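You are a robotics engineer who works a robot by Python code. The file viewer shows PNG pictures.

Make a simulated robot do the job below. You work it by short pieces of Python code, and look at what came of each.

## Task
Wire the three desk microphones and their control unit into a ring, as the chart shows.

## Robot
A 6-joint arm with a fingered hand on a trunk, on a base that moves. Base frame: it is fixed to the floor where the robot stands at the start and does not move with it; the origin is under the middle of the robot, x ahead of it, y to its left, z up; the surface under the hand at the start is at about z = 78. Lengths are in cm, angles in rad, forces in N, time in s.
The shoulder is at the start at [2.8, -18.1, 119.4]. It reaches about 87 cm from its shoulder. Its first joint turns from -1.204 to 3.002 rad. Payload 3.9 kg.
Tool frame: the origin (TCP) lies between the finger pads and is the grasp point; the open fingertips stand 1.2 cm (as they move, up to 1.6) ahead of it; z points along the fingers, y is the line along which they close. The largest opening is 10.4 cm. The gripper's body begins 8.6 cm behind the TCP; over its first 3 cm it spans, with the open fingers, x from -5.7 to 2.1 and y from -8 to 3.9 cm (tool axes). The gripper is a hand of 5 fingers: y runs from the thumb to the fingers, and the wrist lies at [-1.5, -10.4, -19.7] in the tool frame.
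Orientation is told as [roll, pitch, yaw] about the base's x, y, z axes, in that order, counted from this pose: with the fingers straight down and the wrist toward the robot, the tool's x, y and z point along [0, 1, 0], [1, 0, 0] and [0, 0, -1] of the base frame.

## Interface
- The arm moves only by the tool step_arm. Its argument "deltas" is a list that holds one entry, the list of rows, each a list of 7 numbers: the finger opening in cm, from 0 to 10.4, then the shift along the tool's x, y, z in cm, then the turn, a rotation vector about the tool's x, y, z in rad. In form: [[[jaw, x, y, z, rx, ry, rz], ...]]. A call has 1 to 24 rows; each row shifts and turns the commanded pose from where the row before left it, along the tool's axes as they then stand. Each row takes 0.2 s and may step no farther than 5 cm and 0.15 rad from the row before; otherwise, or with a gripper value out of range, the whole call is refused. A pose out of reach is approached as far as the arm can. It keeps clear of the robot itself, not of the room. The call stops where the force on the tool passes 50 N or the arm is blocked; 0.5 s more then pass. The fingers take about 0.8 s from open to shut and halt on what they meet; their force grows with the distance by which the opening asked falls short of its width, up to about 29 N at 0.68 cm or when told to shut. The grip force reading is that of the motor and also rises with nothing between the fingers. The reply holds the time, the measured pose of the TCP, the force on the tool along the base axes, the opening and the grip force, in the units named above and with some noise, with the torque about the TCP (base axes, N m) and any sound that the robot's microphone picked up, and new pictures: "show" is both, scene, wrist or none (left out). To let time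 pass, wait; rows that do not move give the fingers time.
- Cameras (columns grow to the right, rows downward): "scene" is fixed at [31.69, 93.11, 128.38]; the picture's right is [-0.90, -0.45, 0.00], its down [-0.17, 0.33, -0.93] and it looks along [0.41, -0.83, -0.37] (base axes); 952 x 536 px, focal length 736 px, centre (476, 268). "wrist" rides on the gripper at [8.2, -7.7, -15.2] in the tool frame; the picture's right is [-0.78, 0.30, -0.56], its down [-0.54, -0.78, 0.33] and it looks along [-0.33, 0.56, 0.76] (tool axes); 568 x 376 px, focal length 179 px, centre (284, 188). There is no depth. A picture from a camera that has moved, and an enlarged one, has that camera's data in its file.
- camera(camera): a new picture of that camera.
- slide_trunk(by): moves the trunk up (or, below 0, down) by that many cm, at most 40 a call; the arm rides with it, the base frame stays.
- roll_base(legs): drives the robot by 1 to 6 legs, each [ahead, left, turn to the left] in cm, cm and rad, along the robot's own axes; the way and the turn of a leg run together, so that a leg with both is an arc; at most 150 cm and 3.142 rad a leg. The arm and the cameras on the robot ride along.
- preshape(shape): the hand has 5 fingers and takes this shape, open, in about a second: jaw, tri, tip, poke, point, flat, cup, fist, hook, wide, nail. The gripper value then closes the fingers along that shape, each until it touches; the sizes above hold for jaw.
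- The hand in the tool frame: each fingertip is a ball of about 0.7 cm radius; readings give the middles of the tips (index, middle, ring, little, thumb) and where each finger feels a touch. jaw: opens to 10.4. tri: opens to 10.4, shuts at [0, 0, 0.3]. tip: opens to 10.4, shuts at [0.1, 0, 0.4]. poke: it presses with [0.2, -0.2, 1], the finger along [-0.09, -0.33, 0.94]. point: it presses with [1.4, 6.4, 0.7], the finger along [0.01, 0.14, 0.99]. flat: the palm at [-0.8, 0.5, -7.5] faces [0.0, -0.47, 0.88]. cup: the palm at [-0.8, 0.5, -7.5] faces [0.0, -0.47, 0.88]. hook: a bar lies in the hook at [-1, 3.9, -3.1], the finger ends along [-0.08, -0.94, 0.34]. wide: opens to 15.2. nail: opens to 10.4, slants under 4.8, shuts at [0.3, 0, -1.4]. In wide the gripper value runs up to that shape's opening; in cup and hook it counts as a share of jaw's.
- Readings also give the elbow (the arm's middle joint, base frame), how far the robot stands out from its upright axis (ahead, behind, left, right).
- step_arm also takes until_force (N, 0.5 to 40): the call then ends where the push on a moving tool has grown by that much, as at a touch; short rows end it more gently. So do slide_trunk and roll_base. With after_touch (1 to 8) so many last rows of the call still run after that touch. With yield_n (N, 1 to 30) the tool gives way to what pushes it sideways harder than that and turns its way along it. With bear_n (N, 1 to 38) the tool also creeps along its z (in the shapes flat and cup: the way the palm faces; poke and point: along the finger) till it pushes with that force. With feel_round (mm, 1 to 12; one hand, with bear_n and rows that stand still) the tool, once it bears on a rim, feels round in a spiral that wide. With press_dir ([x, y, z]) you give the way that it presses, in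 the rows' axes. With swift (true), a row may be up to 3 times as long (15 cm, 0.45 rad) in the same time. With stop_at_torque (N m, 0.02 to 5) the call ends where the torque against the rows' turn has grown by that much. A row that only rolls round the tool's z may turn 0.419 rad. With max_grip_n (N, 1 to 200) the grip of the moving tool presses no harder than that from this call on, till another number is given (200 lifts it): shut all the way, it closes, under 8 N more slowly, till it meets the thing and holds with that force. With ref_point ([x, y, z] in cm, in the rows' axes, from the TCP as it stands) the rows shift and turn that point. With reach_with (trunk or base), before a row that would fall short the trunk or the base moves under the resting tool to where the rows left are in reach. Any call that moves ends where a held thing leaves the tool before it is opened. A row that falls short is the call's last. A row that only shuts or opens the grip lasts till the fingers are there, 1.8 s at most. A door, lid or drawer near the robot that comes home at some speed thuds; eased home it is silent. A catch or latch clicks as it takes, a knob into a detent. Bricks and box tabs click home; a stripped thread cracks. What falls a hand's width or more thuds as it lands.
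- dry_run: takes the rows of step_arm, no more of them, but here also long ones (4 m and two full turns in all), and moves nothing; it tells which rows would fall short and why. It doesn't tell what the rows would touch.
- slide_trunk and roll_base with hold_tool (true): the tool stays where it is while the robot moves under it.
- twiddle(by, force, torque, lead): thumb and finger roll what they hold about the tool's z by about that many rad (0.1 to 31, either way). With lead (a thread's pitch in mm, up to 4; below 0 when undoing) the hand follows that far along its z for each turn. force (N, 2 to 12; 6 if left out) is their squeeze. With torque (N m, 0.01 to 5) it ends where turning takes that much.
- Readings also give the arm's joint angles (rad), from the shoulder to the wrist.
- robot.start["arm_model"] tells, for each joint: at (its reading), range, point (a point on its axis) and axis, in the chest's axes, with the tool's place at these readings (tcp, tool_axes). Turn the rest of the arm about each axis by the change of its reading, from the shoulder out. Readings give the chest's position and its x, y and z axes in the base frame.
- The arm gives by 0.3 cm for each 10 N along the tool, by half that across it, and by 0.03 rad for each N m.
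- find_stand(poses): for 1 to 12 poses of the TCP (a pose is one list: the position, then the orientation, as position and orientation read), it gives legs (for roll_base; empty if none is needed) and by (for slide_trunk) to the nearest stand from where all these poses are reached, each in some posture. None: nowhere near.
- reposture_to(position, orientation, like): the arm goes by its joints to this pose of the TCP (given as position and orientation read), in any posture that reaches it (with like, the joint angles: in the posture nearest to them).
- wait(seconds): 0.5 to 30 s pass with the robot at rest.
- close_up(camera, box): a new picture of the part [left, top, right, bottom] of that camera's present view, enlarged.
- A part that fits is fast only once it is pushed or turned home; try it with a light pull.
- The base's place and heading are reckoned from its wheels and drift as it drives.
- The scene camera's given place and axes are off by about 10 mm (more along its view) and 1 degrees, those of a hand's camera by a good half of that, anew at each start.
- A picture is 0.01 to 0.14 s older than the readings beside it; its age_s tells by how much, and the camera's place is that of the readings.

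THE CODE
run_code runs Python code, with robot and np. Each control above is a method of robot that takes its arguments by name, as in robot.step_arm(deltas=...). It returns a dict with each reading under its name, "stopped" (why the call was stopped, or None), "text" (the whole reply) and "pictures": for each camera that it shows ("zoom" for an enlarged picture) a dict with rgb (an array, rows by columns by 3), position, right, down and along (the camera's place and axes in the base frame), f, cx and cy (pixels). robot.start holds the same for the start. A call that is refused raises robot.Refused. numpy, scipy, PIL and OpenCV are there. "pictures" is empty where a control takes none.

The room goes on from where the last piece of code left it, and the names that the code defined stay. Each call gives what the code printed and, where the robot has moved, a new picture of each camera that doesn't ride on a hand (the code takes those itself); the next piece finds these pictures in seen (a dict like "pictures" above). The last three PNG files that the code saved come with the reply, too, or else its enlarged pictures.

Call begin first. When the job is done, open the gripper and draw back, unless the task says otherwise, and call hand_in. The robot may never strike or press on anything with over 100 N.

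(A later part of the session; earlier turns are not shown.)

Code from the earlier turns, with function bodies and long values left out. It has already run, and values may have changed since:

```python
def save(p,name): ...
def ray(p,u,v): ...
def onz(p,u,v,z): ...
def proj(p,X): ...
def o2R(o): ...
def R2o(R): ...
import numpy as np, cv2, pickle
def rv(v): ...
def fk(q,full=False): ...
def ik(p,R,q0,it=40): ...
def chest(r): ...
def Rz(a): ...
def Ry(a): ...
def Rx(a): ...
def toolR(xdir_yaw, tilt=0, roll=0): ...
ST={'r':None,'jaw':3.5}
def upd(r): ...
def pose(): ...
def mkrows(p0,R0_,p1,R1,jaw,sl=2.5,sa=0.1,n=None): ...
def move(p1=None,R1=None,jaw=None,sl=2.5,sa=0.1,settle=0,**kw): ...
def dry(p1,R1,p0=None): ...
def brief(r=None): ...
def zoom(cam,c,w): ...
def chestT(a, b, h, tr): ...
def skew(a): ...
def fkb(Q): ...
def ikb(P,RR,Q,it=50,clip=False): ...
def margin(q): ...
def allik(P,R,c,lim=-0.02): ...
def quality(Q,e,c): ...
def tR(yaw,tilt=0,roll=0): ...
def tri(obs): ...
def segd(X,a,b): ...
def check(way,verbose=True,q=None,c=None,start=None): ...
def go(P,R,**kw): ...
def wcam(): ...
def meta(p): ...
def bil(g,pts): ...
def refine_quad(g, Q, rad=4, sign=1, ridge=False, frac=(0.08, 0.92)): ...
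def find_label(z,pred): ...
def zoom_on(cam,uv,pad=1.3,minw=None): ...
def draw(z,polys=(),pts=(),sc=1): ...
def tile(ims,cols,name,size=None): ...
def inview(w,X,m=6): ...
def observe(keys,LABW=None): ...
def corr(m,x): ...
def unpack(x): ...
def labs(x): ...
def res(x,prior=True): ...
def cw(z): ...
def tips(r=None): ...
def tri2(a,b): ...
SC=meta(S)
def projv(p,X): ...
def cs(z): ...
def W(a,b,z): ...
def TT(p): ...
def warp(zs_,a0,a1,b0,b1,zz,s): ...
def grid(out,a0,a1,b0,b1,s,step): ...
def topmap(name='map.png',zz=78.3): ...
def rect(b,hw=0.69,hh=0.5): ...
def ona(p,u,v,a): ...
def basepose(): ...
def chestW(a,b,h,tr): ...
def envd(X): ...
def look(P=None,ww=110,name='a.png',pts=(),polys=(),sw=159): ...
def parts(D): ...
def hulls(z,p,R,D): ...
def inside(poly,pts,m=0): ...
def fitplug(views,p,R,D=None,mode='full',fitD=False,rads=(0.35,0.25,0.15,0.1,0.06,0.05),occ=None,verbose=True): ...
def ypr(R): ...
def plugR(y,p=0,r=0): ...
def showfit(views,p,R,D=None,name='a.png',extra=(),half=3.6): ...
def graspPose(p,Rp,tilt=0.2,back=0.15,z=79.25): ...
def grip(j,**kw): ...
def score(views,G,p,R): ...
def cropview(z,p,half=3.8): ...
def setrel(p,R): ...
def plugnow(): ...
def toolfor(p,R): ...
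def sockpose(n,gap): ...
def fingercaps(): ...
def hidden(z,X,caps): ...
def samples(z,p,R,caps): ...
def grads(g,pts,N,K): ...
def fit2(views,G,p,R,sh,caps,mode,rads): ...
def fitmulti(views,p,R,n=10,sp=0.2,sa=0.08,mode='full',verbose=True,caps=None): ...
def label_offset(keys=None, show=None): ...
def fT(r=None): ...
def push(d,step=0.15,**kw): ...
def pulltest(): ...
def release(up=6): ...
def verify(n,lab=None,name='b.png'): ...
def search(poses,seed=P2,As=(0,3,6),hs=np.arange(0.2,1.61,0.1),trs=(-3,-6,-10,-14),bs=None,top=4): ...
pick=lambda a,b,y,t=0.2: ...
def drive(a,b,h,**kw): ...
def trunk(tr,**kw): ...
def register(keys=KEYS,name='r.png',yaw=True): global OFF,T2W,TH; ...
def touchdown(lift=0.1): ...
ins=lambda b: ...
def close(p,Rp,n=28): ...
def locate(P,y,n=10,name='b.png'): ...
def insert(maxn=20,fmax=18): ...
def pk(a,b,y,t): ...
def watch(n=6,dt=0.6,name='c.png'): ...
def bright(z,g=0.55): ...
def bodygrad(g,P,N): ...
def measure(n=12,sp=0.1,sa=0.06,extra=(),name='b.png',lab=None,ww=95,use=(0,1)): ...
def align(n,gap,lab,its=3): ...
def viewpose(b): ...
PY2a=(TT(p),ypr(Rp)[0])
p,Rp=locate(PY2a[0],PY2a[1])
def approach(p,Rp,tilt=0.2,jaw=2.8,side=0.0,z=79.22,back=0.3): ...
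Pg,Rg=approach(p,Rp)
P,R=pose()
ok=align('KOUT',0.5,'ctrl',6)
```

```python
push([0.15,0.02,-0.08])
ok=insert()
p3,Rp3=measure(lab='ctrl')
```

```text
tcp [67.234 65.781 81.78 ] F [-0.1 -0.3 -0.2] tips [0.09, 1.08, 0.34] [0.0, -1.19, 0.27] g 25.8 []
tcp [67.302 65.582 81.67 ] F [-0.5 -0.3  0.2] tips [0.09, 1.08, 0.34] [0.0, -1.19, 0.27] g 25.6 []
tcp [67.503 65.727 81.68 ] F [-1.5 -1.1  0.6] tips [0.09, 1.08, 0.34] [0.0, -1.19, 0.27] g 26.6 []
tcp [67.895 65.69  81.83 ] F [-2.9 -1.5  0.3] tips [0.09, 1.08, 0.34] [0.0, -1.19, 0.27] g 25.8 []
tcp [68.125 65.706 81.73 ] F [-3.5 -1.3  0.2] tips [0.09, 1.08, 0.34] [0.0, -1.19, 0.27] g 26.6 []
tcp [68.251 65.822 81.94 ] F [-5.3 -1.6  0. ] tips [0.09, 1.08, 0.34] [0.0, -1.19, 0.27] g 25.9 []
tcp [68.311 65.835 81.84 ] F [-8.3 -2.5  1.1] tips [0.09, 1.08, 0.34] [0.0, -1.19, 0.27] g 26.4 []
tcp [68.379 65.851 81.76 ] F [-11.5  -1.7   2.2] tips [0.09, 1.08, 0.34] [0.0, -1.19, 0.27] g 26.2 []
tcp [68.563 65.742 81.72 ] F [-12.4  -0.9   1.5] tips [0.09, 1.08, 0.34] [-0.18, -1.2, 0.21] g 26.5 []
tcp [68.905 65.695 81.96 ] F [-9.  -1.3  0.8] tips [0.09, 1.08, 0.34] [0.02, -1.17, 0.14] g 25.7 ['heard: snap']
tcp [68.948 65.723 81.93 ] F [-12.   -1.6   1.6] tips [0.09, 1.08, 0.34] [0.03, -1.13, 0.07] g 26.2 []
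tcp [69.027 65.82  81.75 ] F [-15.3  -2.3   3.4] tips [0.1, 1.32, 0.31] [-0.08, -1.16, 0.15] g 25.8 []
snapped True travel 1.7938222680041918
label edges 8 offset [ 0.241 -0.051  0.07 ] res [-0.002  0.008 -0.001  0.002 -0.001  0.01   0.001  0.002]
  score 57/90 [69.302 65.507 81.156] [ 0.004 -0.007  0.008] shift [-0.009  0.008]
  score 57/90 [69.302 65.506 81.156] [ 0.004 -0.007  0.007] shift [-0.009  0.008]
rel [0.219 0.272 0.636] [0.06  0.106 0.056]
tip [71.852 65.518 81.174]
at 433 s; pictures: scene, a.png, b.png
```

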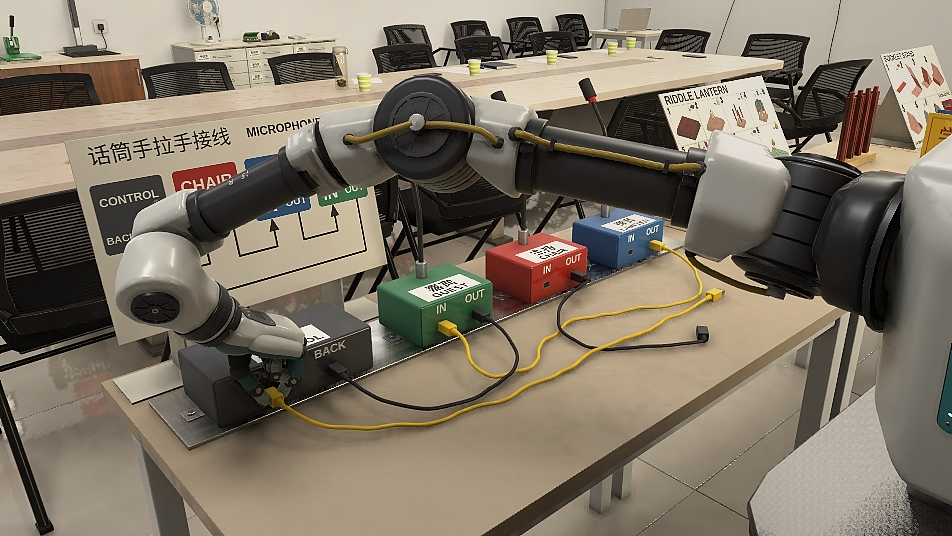

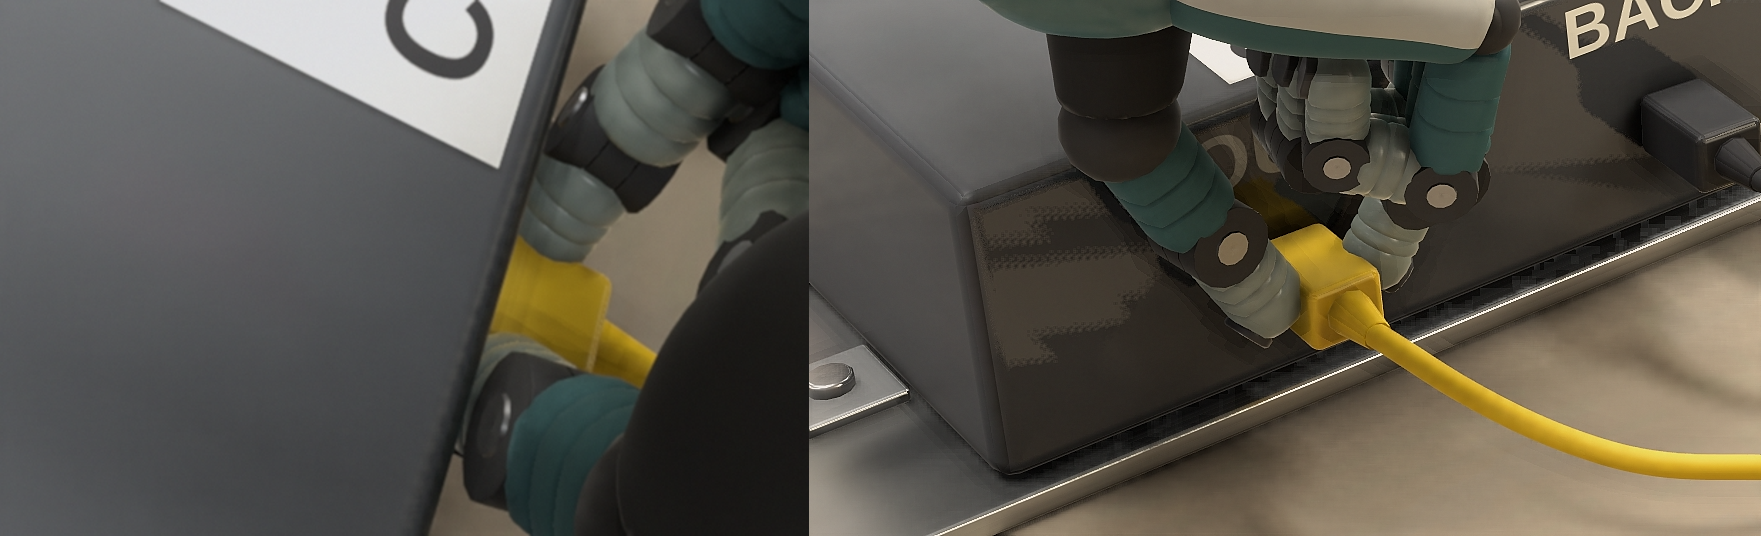

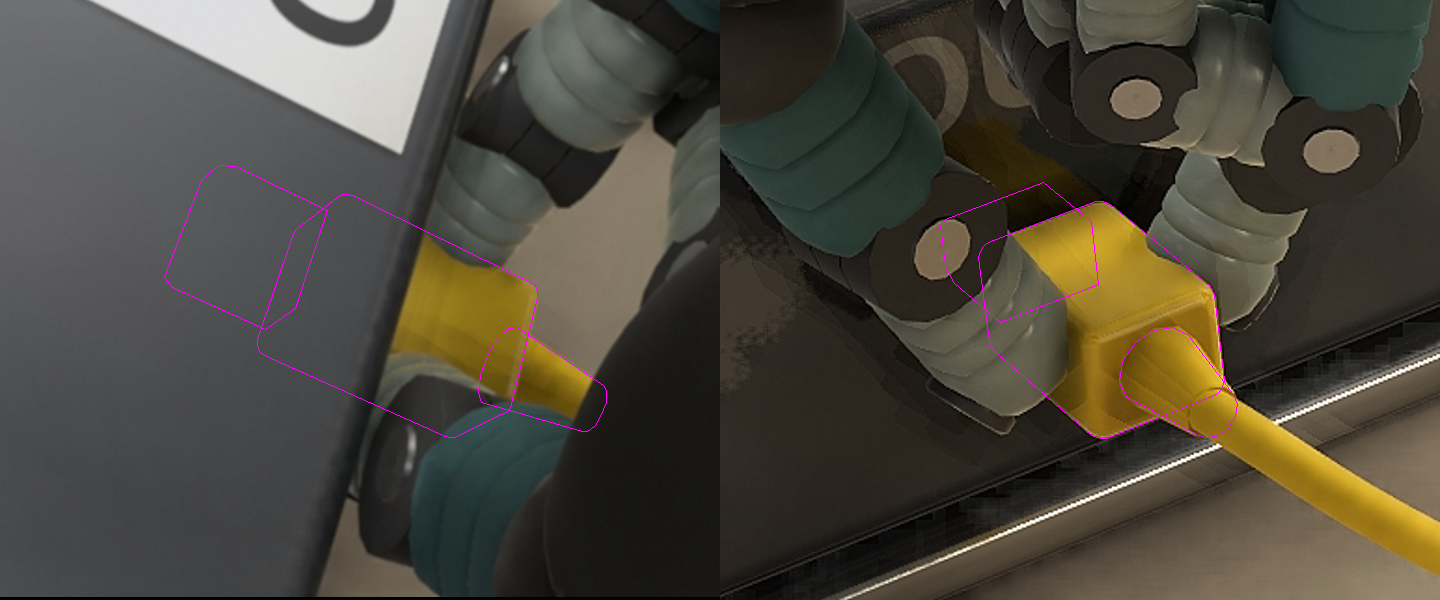

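```python
zs=pulltest()
release(); viewpose(65.5)
verify('KOUT','ctrl'); topmap()
ST['col']='y'; p=W(52.8,-5,78.67); zs=cs(zoom('scene',proj(cs(SC),p),159)); p,Rp=fitmulti([zs],p,plugR(-1.5),14,0.4,0.1,mode='flat',caps=[]); showfit([zs],p,Rp,name='a.png',half=5)
PY2b=(TT(p),ypr(Rp)[0])
search(pk(*PY2b[0][:2],PY2b[1],0.2),hs=np.arange(0.5,1.5,0.1),As=(0,2),trs=(-6,-10),bs=np.arange(-30,40,2),top=4)
search(ins(16.08),hs=np.arange(0.7,1.5,0.1),As=(2,),trs=(-6,-10),bs=np.arange(-20,50,2),top=5)
```

```text
tcp [68.701 65.775 81.88 ] F [-5.8 -2.8  2.8] tips [0.1, 1.32, 0.31] [0.07, -1.15, 0.21] g 25.6 []
tcp [68.766 65.693 81.81 ] F [-2.1 -1.9  1.6] tips [0.07, 1.15, 0.29] [0.2, -1.19, 0.23] g 25.8 []
tcp [68.691 65.61  81.8  ] F [ 1.1 -1.   2.3] tips [0.07, 1.15, 0.29] [0.2, -1.19, 0.23] g 26.0 []
tcp [68.673 65.818 81.71 ] F [ 4.  -0.1  2.3] tips [0.07, 1.15, 0.29] [0.2, -1.19, 0.23] g 25.6 []
tcp [68.658 65.747 81.75 ] F [-1.1 -0.5  1.5] tips [0.07, 1.15, 0.29] [0.1, -1.17, 0.2] g 26.3 []
label edges 8 offset [ 0.072 -0.068  0.143] res [0.004 0.005 0.003 0.005 0.002 0.007 0.006 0.01 ]
  score 146/211 [69.246 65.529 81.092] [-0.019 -0.035  0.026] shift [0.012 0.009]
  score 146/211 [69.244 65.53  81.093] [-0.019 -0.035  0.026] shift [0.013 0.01 ]
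gap 0.04006194674329322
  score 94/141 [52.802 -5.196 78.67 ] [-1.554  0.     0.   ] shift [0. 0.]
  score 94/141 [52.802 -5.196 78.67 ] [-1.553  0.     0.   ] shift [0. 0.]
[ 0. -4.  1. -6.] 0.42 [-0.7  2.1  1.5 -1.1  1.5  0.2] | [-0.7  1.9  1.4 -0.8  1.4  0.7]
[ 0.   2.   0.9 -6. ] 0.41 [-0.6  2.1  1.5 -1.1  1.5  0.1] | [-0.7  1.9  1.4 -0.8  1.4  0.6]
[  0.  -10.    1.1  -6. ] 0.41 [-0.7  2.1  1.4 -1.   1.5  0.2] | [-0.7  1.9  1.4 -0.7  1.3  0.7]
[  2.  -8.   1. -10.] 0.41 [-0.5  2.2  1.6 -1.   1.6  0.3] | [-0.5  1.9  1.6 -0.8  1.4  0.9]
[ 2.  14.   1.1 -6. ] 0.49 [-0.7  2.   1.4 -1.5  1.3 -0.4] | [-0.5  1.9  1.7 -1.6  1.5 -0.1]
[ 2.   8.   1.2 -6. ] 0.46 [-0.7  2.   1.3 -1.4  1.4 -0.3] | [-0.6  2.   1.6 -1.5  1.5 -0.1]
[  2.    4.    1.2 -10. ] 0.45 [-0.6  2.1  1.3 -1.4  1.4 -0.4] | [-0.5  2.1  1.6 -1.4  1.5 -0.1]
[  2.   10.    1.1 -10. ] 0.45 [-0.5  2.1  1.4 -1.4  1.4 -0.4] | [-0.4  2.1  1.7 -1.5  1.5 -0.2]
[  2.   -2.    1.3 -10. ] 0.45 [-0.6  2.1  1.2 -1.3  1.5 -0.4] | [-0.5  2.1  1.5 -1.4  1.5 -0.2]
at 442 s; pictures: scene, b.png, map.png, a.png
```

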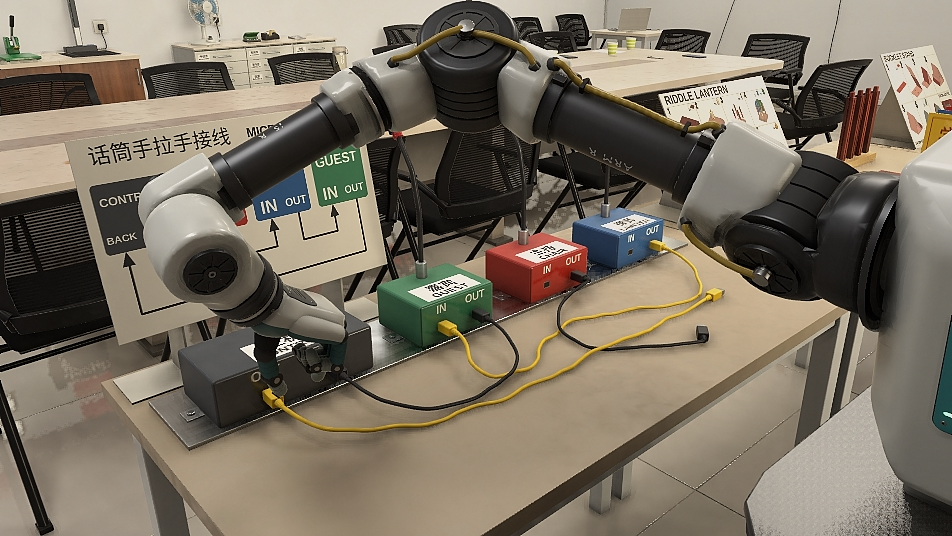

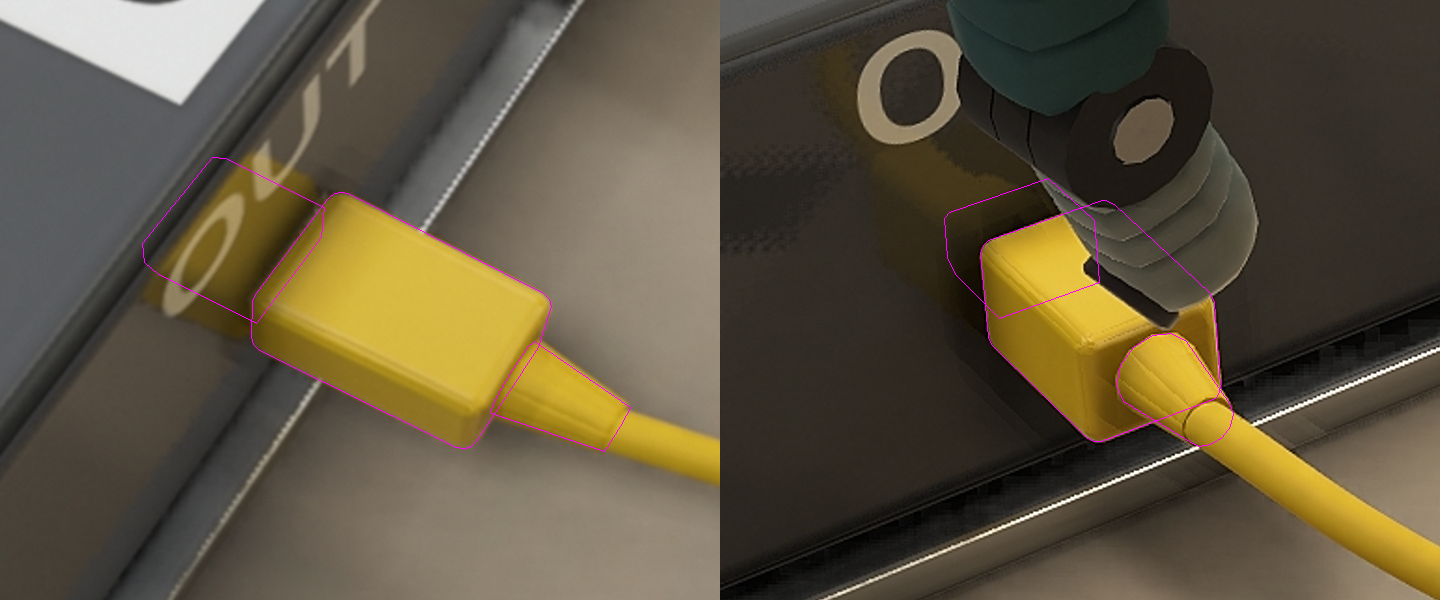

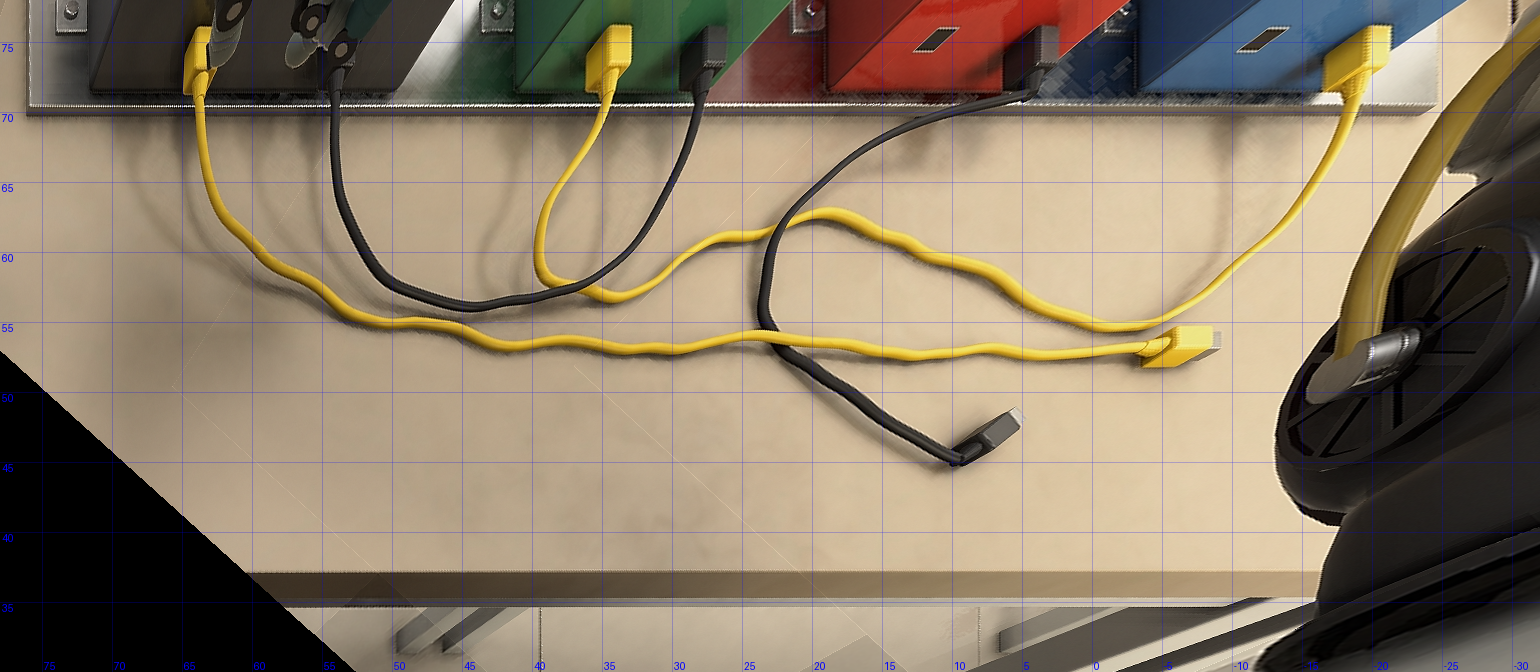

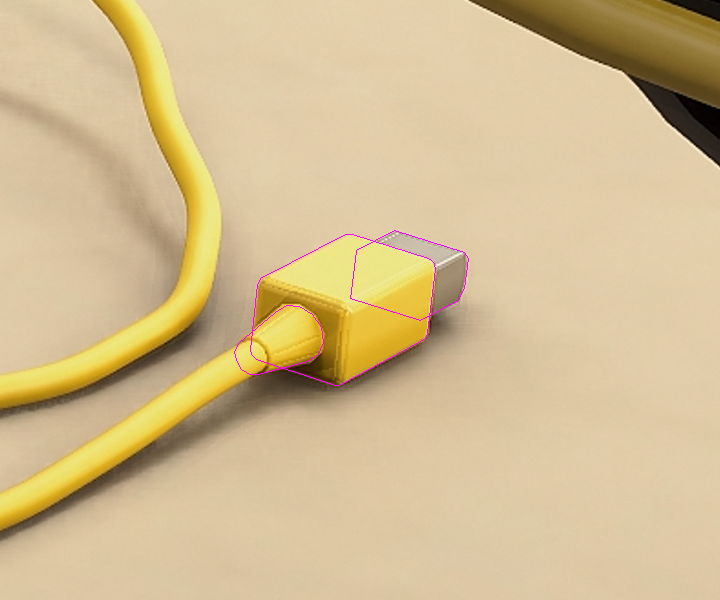

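```python
for P in [(50,68,88),(51,70,88),(53,68,88)]:
    if check([(W(*P),tR(0.55,0.2))]): move(W(*P),tR(0.55,0.2)); break
else: raise RuntimeError('no retreat pose')
trunk(-6)
t=TT(pose()[0]); bp=basepose(); print('hand after turn',np.array([2,-5,0])+Rz(1.0-bp[2])@(t-np.array([bp[0],bp[1],0])))
drive(2,-5,1.0)
go(W(58,-4,89),tR(-0.1,0.2),settle=2)
register(['blue','red'])
go(W(53,-2.5,85),tR(-1.1,0.2),jaw=2.5,settle=2)
p,Rp=locate(PY2b[0],PY2b[1])
Pg,Rg=graspPose(p,Rp,0.25); check([(Pg+[0,0,4],Rg),(Pg,Rg),(Pg+[0,0,4],Rg),(W(59,-3,86),tR(-0.6,0.25))])
```

```text
quality 0.30 margin 0.30 {'table': 12.7, 'units': 12.7, 'mic': 31.1} [-0.31  2.19  1.79 -1.43  1.55 -0.18]
hand after turn [60.502 -0.823 91.96 ]
base [ 2.23 -4.9   1.   -5.9 ] tcp [60.404 -1.364 92.   ]
register ['blue'] shift [-0.382  0.626 -0.037] yaw 0.0064 rms 0.008
  score 89/141 [52.801 -5.197 78.67 ] [-1.552  0.     0.   ] shift [0. 0.]
  score 89/141 [52.801 -5.197 78.67 ] [-1.552  0.     0.   ] shift [0. 0.]
  score 113/190 [52.833 -5.123 78.67 ] [-1.561  0.     0.   ] shift [0. 0.]
  score 113/190 [52.833 -5.123 78.67 ] [-1.561  0.     0.   ] shift [0. 0.]
quality 0.29 margin 0.29 {'table': 3.7, 'units': 8.5, 'mic': 12.8} [-0.68  2.27  1.57 -1.06  1.44  0.19]
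at 453 s; pictures: scene, r.png, a.png, b.png
```

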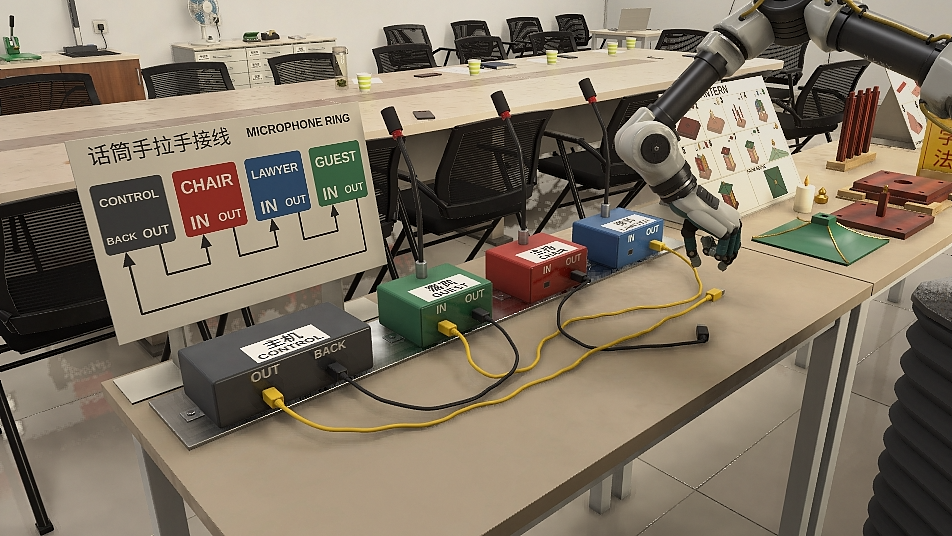

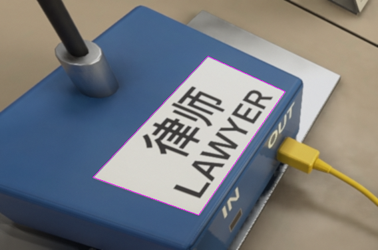

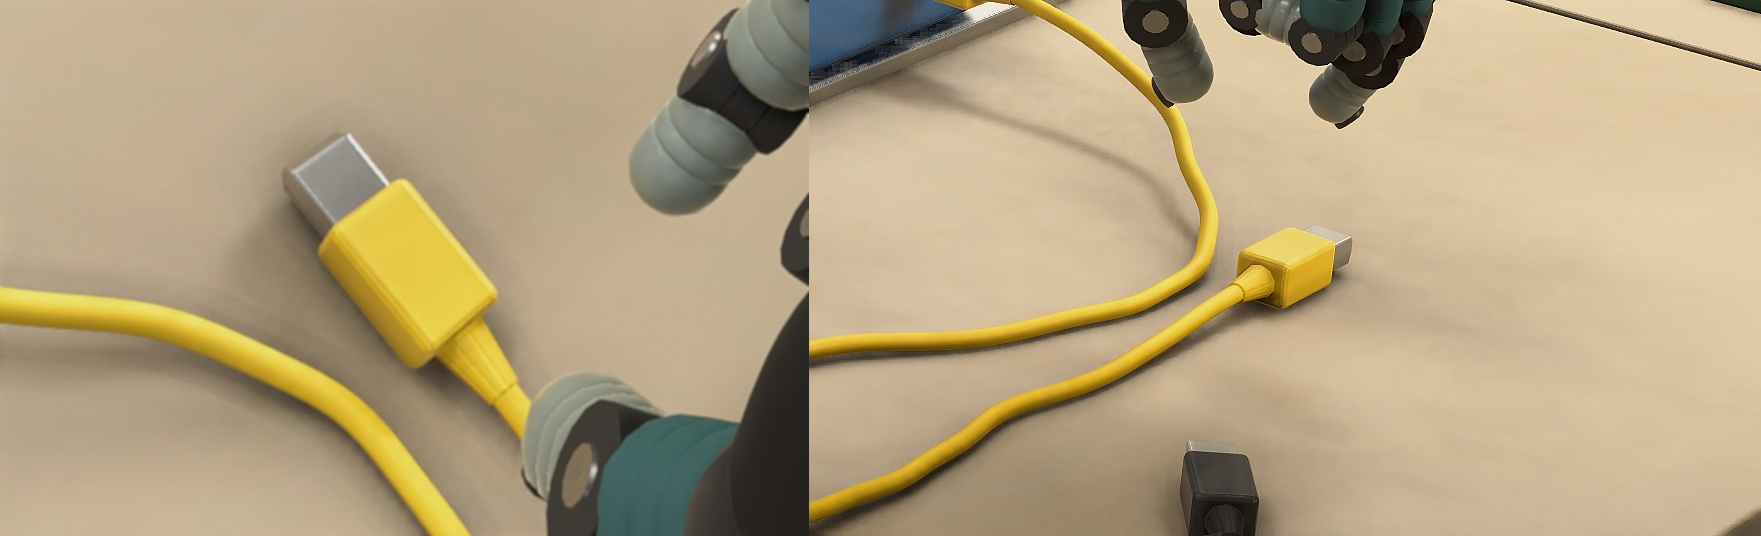

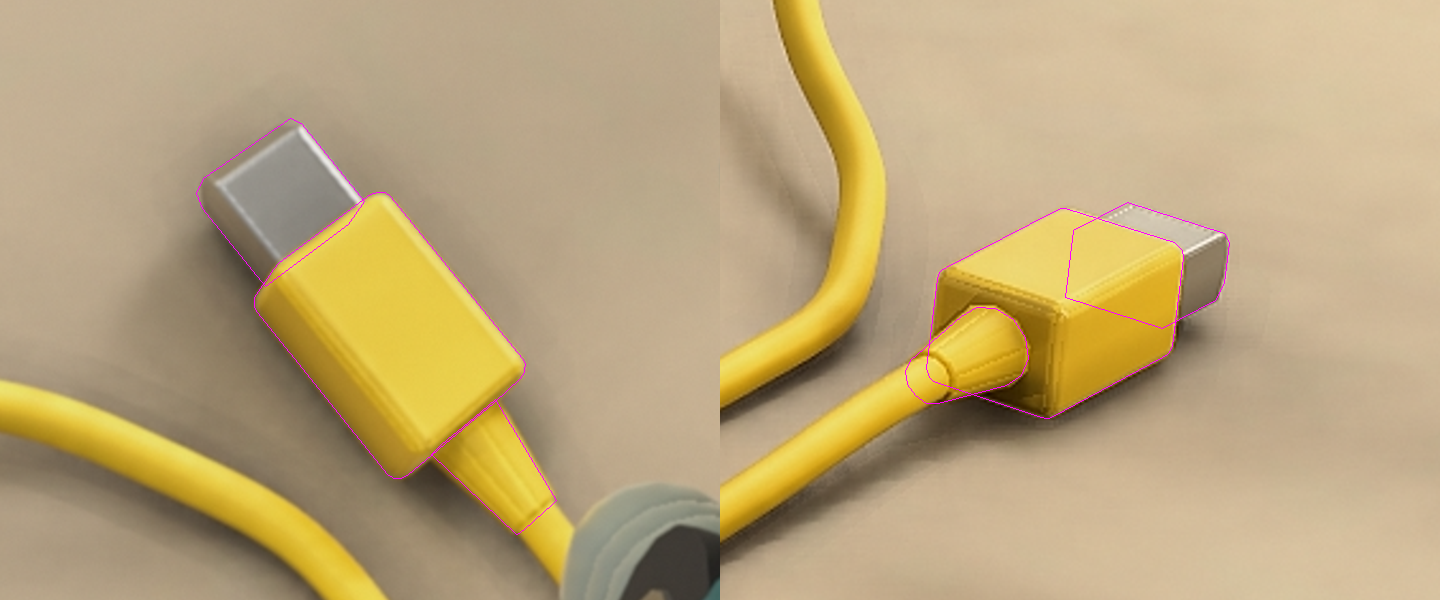

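```python
Pg,Rg=approach(p,Rp,tilt=0.25,jaw=2.5,side=0.22,z=79.22,back=0.15)
zw,zs=look(p,ww=95)
```

```text
STOPPED: stopped in row 4: the force on the tool changed by as much as was asked; the commanded pose now lies on the row's line, as far along as the tool got
miss [-0.151 -0.046 -0.245] z 79.42 F [0.4 0.3 0.2]
at 458 s; pictures: scene, a.png
```

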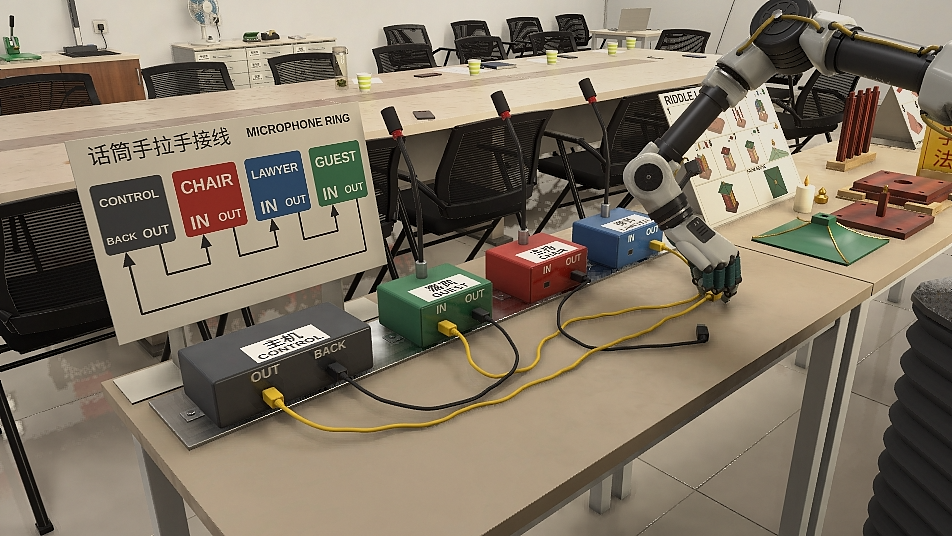

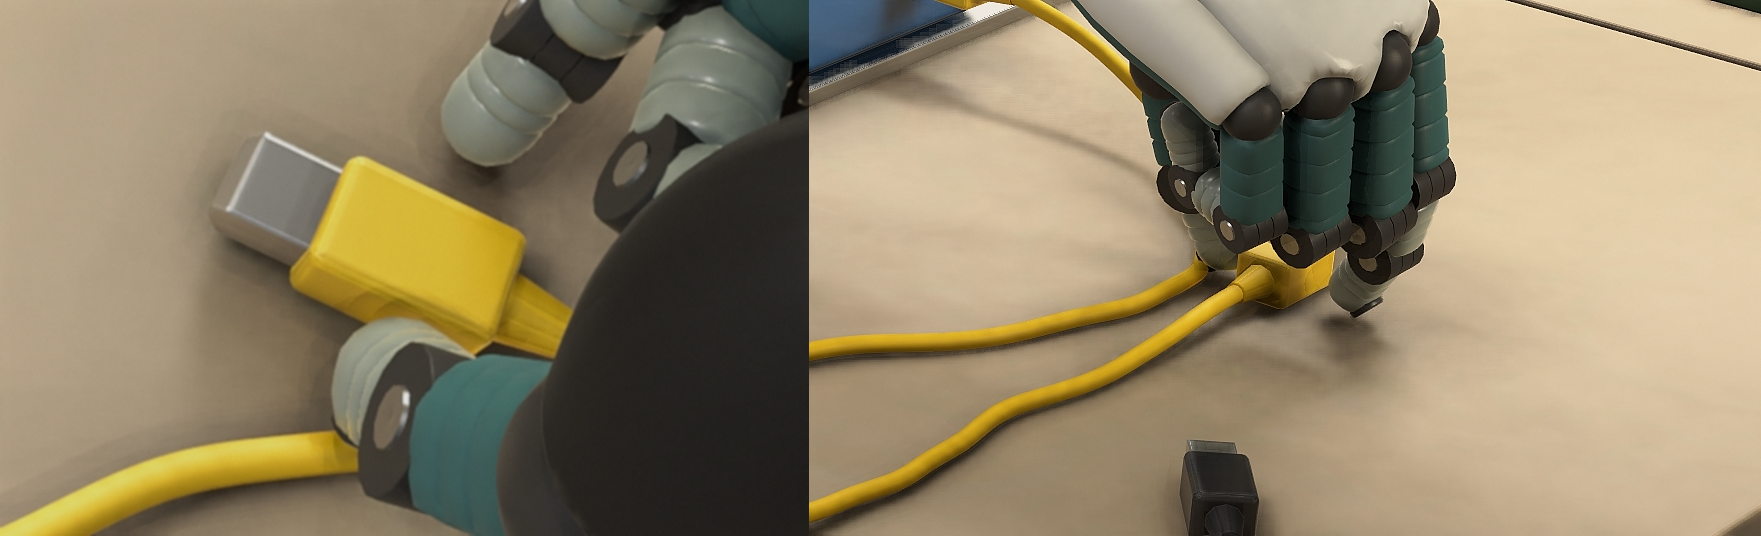

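```python
grip(1.9)
P,R=pose(); r=move(P+[0,0,-0.2],R,sl=0.1,until_force=3); print(r['position'],fT())
r=grip(0,max_grip_n=26); print(r['gripper_width'],r['gripper_force'],r['fingertips'][0],r['fingertips'][4],r.get('touch'))
setrel(p,Rp)
P,R=pose(); move(P+[0,0,4],R,sl=0.8,settle=1)
go(*toolfor(W(59,-1.5,86),plugR(-0.6)),sl=0.9,sa=0.07,settle=2)
p3,Rp3=measure(n=12,sp=0.2,sa=0.1)
```

```text
[47.66, -23.62, 79.13] [0.004 0.539 1.4  ]
1.38 22.8 [0.1, 1.3, 0.33] [-0.07, -1.25, 0.15] [[-0.03, 0.84, 0.24], None, None, None, [-0.04, -0.77, 0.27]]
rel [ 0.249 -0.315  0.498] [-0.     0.252 -0.   ]
  score 114/210 [58.752 -2.025 85.905] [-0.635 -0.012 -0.009] shift [-0.024 -0.026]
  score 114/210 [58.752 -2.024 85.905] [-0.634 -0.012 -0.01 ] shift [-0.024 -0.025]
rel [0.178 0.222 0.588] [-0.029  0.238 -0.012]
tip [60.805 -3.536 85.936]
at 467 s; pictures: scene, a.png, b.png
```

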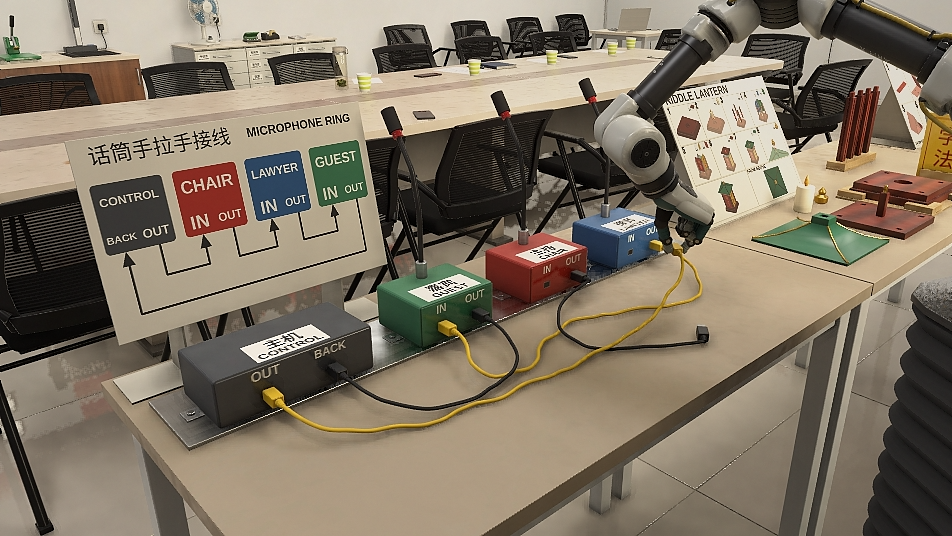

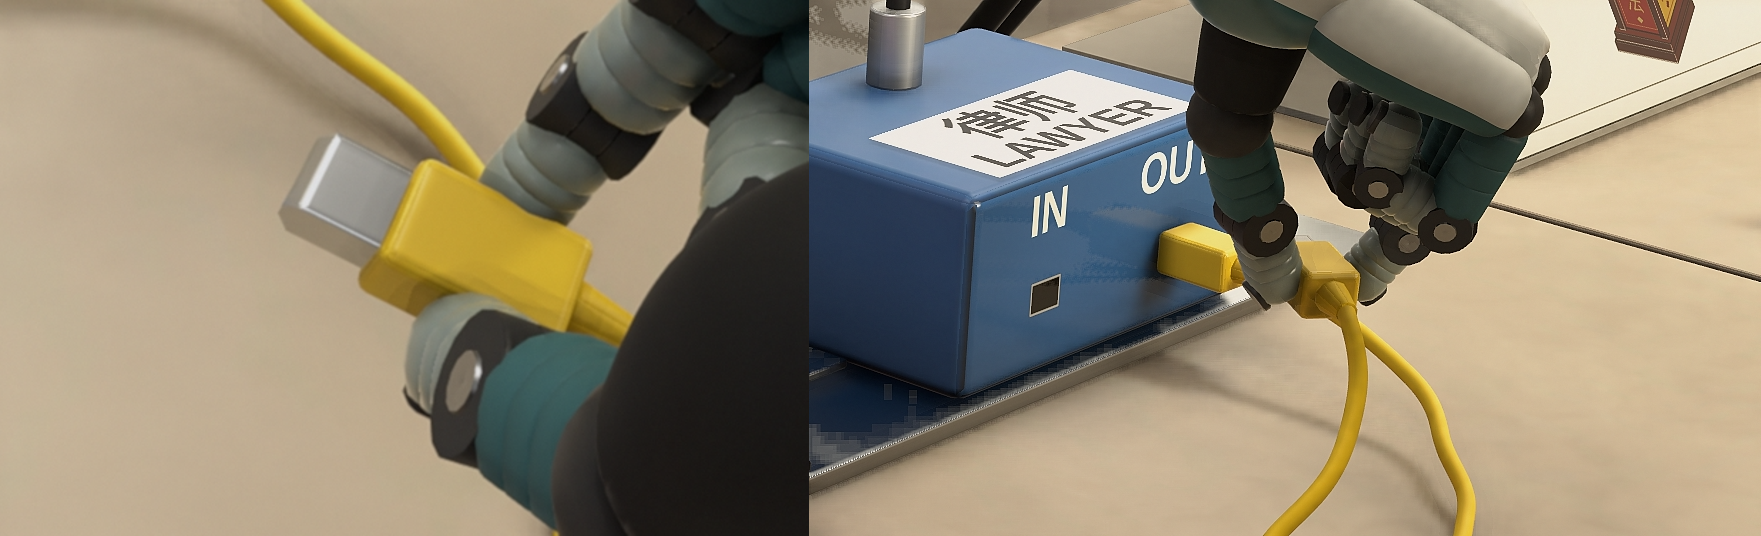

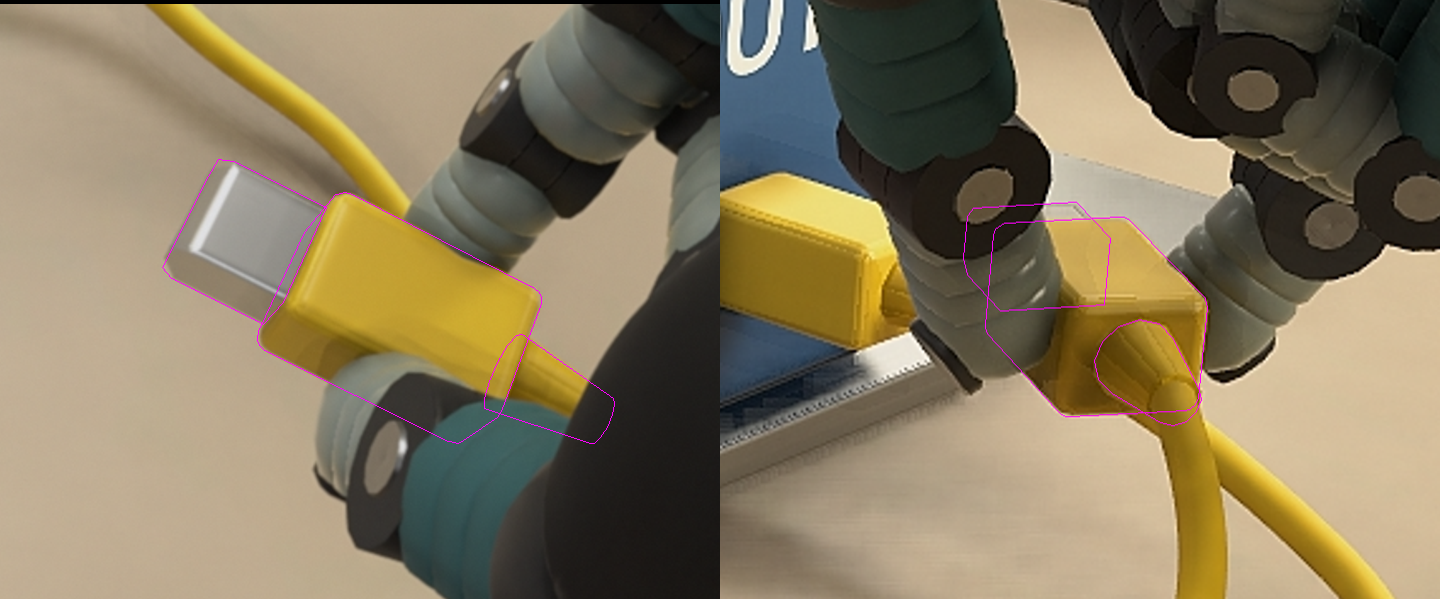

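```python
go(*toolfor(W(63.5,-3,87),plugR(-0.3)),sl=0.9,sa=0.07)
drive(2,14,1.03)
go(*toolfor(W(64,16.1,86),plugR(0)),sl=0.8,sa=0.06,settle=2)
register(['red','blue'])
topmap()
check([toolfor(*sockpose('CIN',0.5)),toolfor(*sockpose('CIN',-1.6))])
p3,Rp3=measure(n=12,sp=0.2,sa=0.1,lab='red')
```

```text
base [ 1.77 14.    1.02 -5.9 ] tcp [62.46  18.992 87.4  ]
register ['red', 'blue'] shift [0.054 0.004 0.029] yaw -0.0011 rms 0.007
quality 0.35 margin 0.35 {'table': 6.2, 'units': 0.6, 'mic': 8.4} [-0.78  2.21  1.39 -1.41  1.22 -0.34]
label edges 8 offset [-0.011  0.023  0.002] res [-0.002  0.005  0.004 -0.003 -0.003  0.006  0.006 -0.003]
  score 107/199 [64.132 16.014 86.091] [-0.191 -0.037  0.061] shift [-0.028 -0.035]
  score 107/199 [64.135 16.011 86.092] [-0.19  -0.04   0.062] shift [-0.029 -0.038]
rel [0.411 0.368 0.571] [-0.225  0.194  0.004]
tip [66.634 15.529 86.185]
at 473 s; pictures: scene, map.png, a.png, b.png
```

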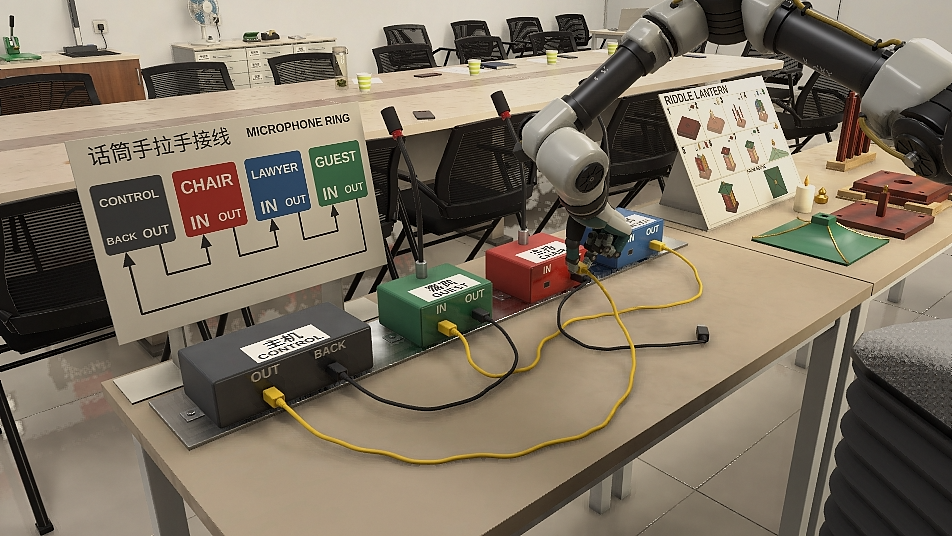

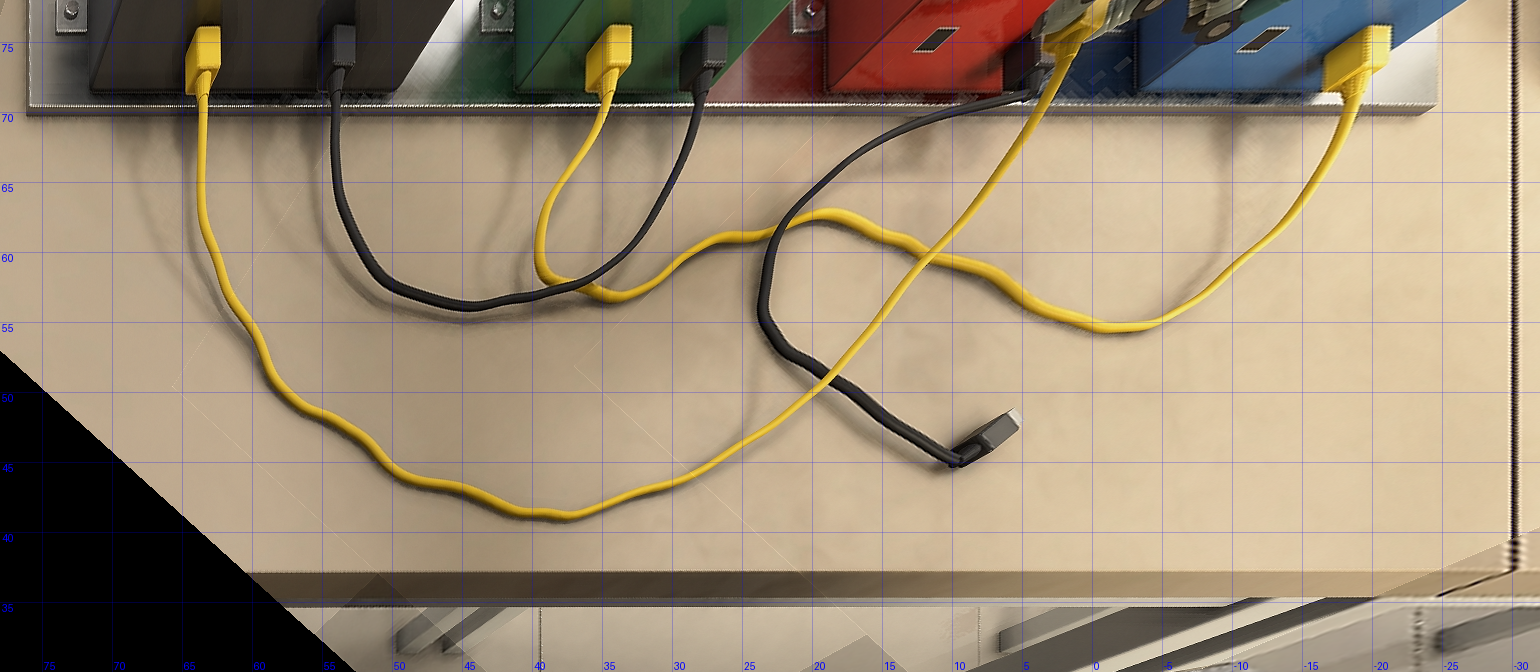

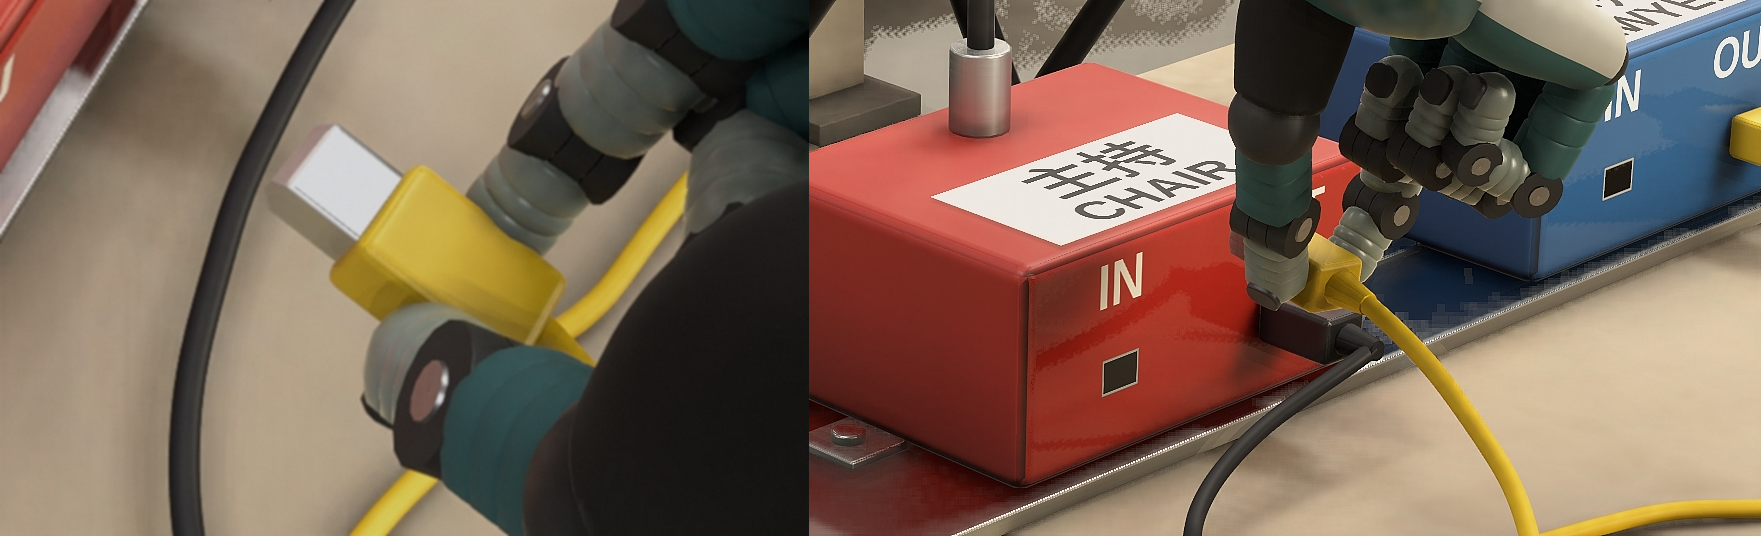

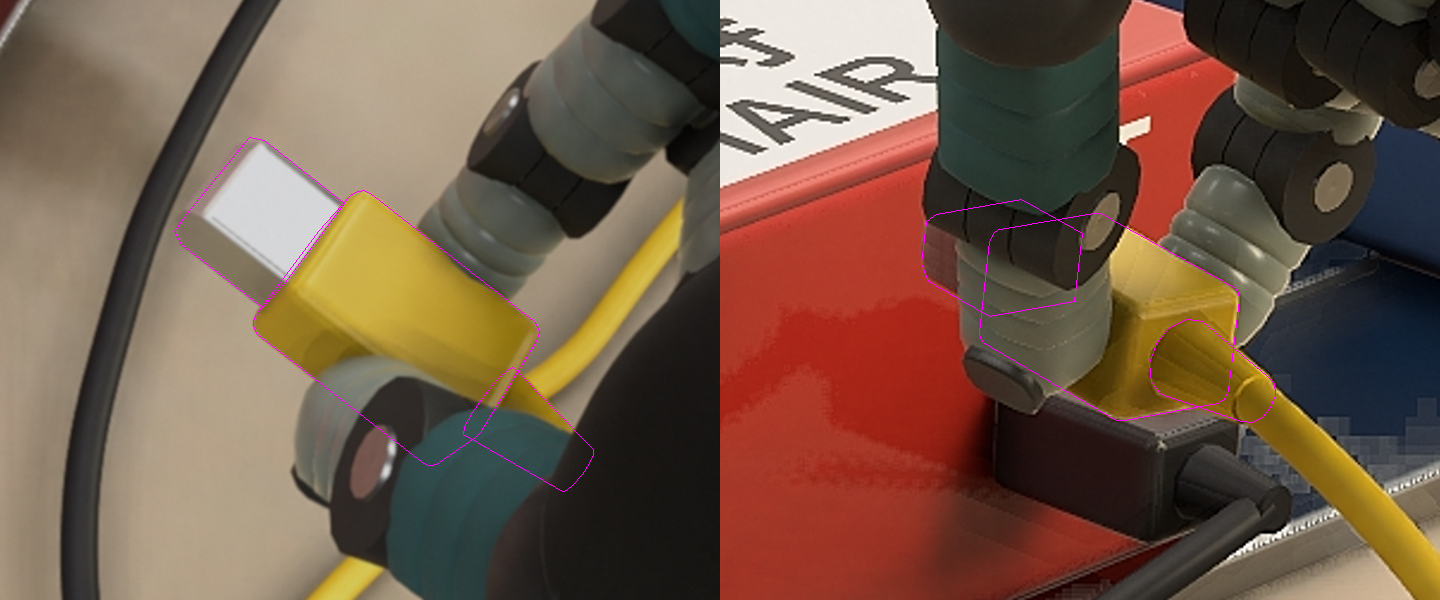

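```python
R=tR(0.08,0.21)
move(W(66.0,16.2,83.5),R,sl=0.7,sa=0.04)
r=move(W(66.0,16.2,81.8),R,sl=0.4,until_force=4); print(fT())
p3,Rp3=measure(n=12,sp=0.15,sa=0.12,lab='red')
watch(6,0.7)
p3,Rp3=measure(n=12,sp=0.15,sa=0.12,lab='red')
```

```text
[-0.651 -0.256  0.   ]
label edges 8 offset [0.029 0.082 0.054] res [ 0.    -0.001  0.008 -0.001 -0.     0.001  0.009 -0.   ]
  score 152/240 [66.29  16.076 81.268] [ 0.184 -0.004  0.007] shift [-0.009 -0.027]
  score 152/240 [66.29  16.076 81.268] [ 0.184 -0.004  0.007] shift [-0.009 -0.027]
rel [0.287 0.171 0.562] [0.103 0.201 0.027]
tip [68.797 16.542 81.278]
476.8 rel [0.26 0.2  0.56] yaw 0.167 [0.18, 1.33, 0.28] [0.0, -1.18, 0.23] 26.1
477.5 rel [0.35 0.23 0.57] yaw 0.037 [0.18, 1.33, 0.28] [0.17, -1.27, 0.17] 26.2
478.5 rel [0.44 0.28 0.59] yaw -0.107 [0.15, 1.41, 0.3] [0.54, -1.09, 0.21] 26.2
479.2 rel [0.35 0.26 0.58] yaw -0.027 [0.15, 1.41, 0.3] [0.31, -1.14, 0.26] 26.0
480.3 rel [0.19 0.19 0.54] yaw 0.214 [0.15, 1.41, 0.3] [-0.1, -1.08, 0.16] 26.4
481.0 rel [0.19 0.19 0.54] yaw 0.213 [0.15, 1.41, 0.3] [-0.1, -1.08, 0.16] 26.1
label edges 8 offset [0.037 0.079 0.051] res [-0.002 -0.003  0.005  0.001 -0.001  0.004  0.012 -0.001]
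  score 162/250 [66.245 16.08  81.265] [ 0.213 -0.003  0.013] shift [-0.02  -0.022]
  score 162/250 [66.245 16.079 81.264] [ 0.213 -0.003  0.014] shift [-0.02  -0.023]
rel [0.238 0.164 0.576] [0.13  0.202 0.04 ]
tip [68.737 16.619 81.272]
at 481 s; pictures: scene, c.png, a.png, b.png
```

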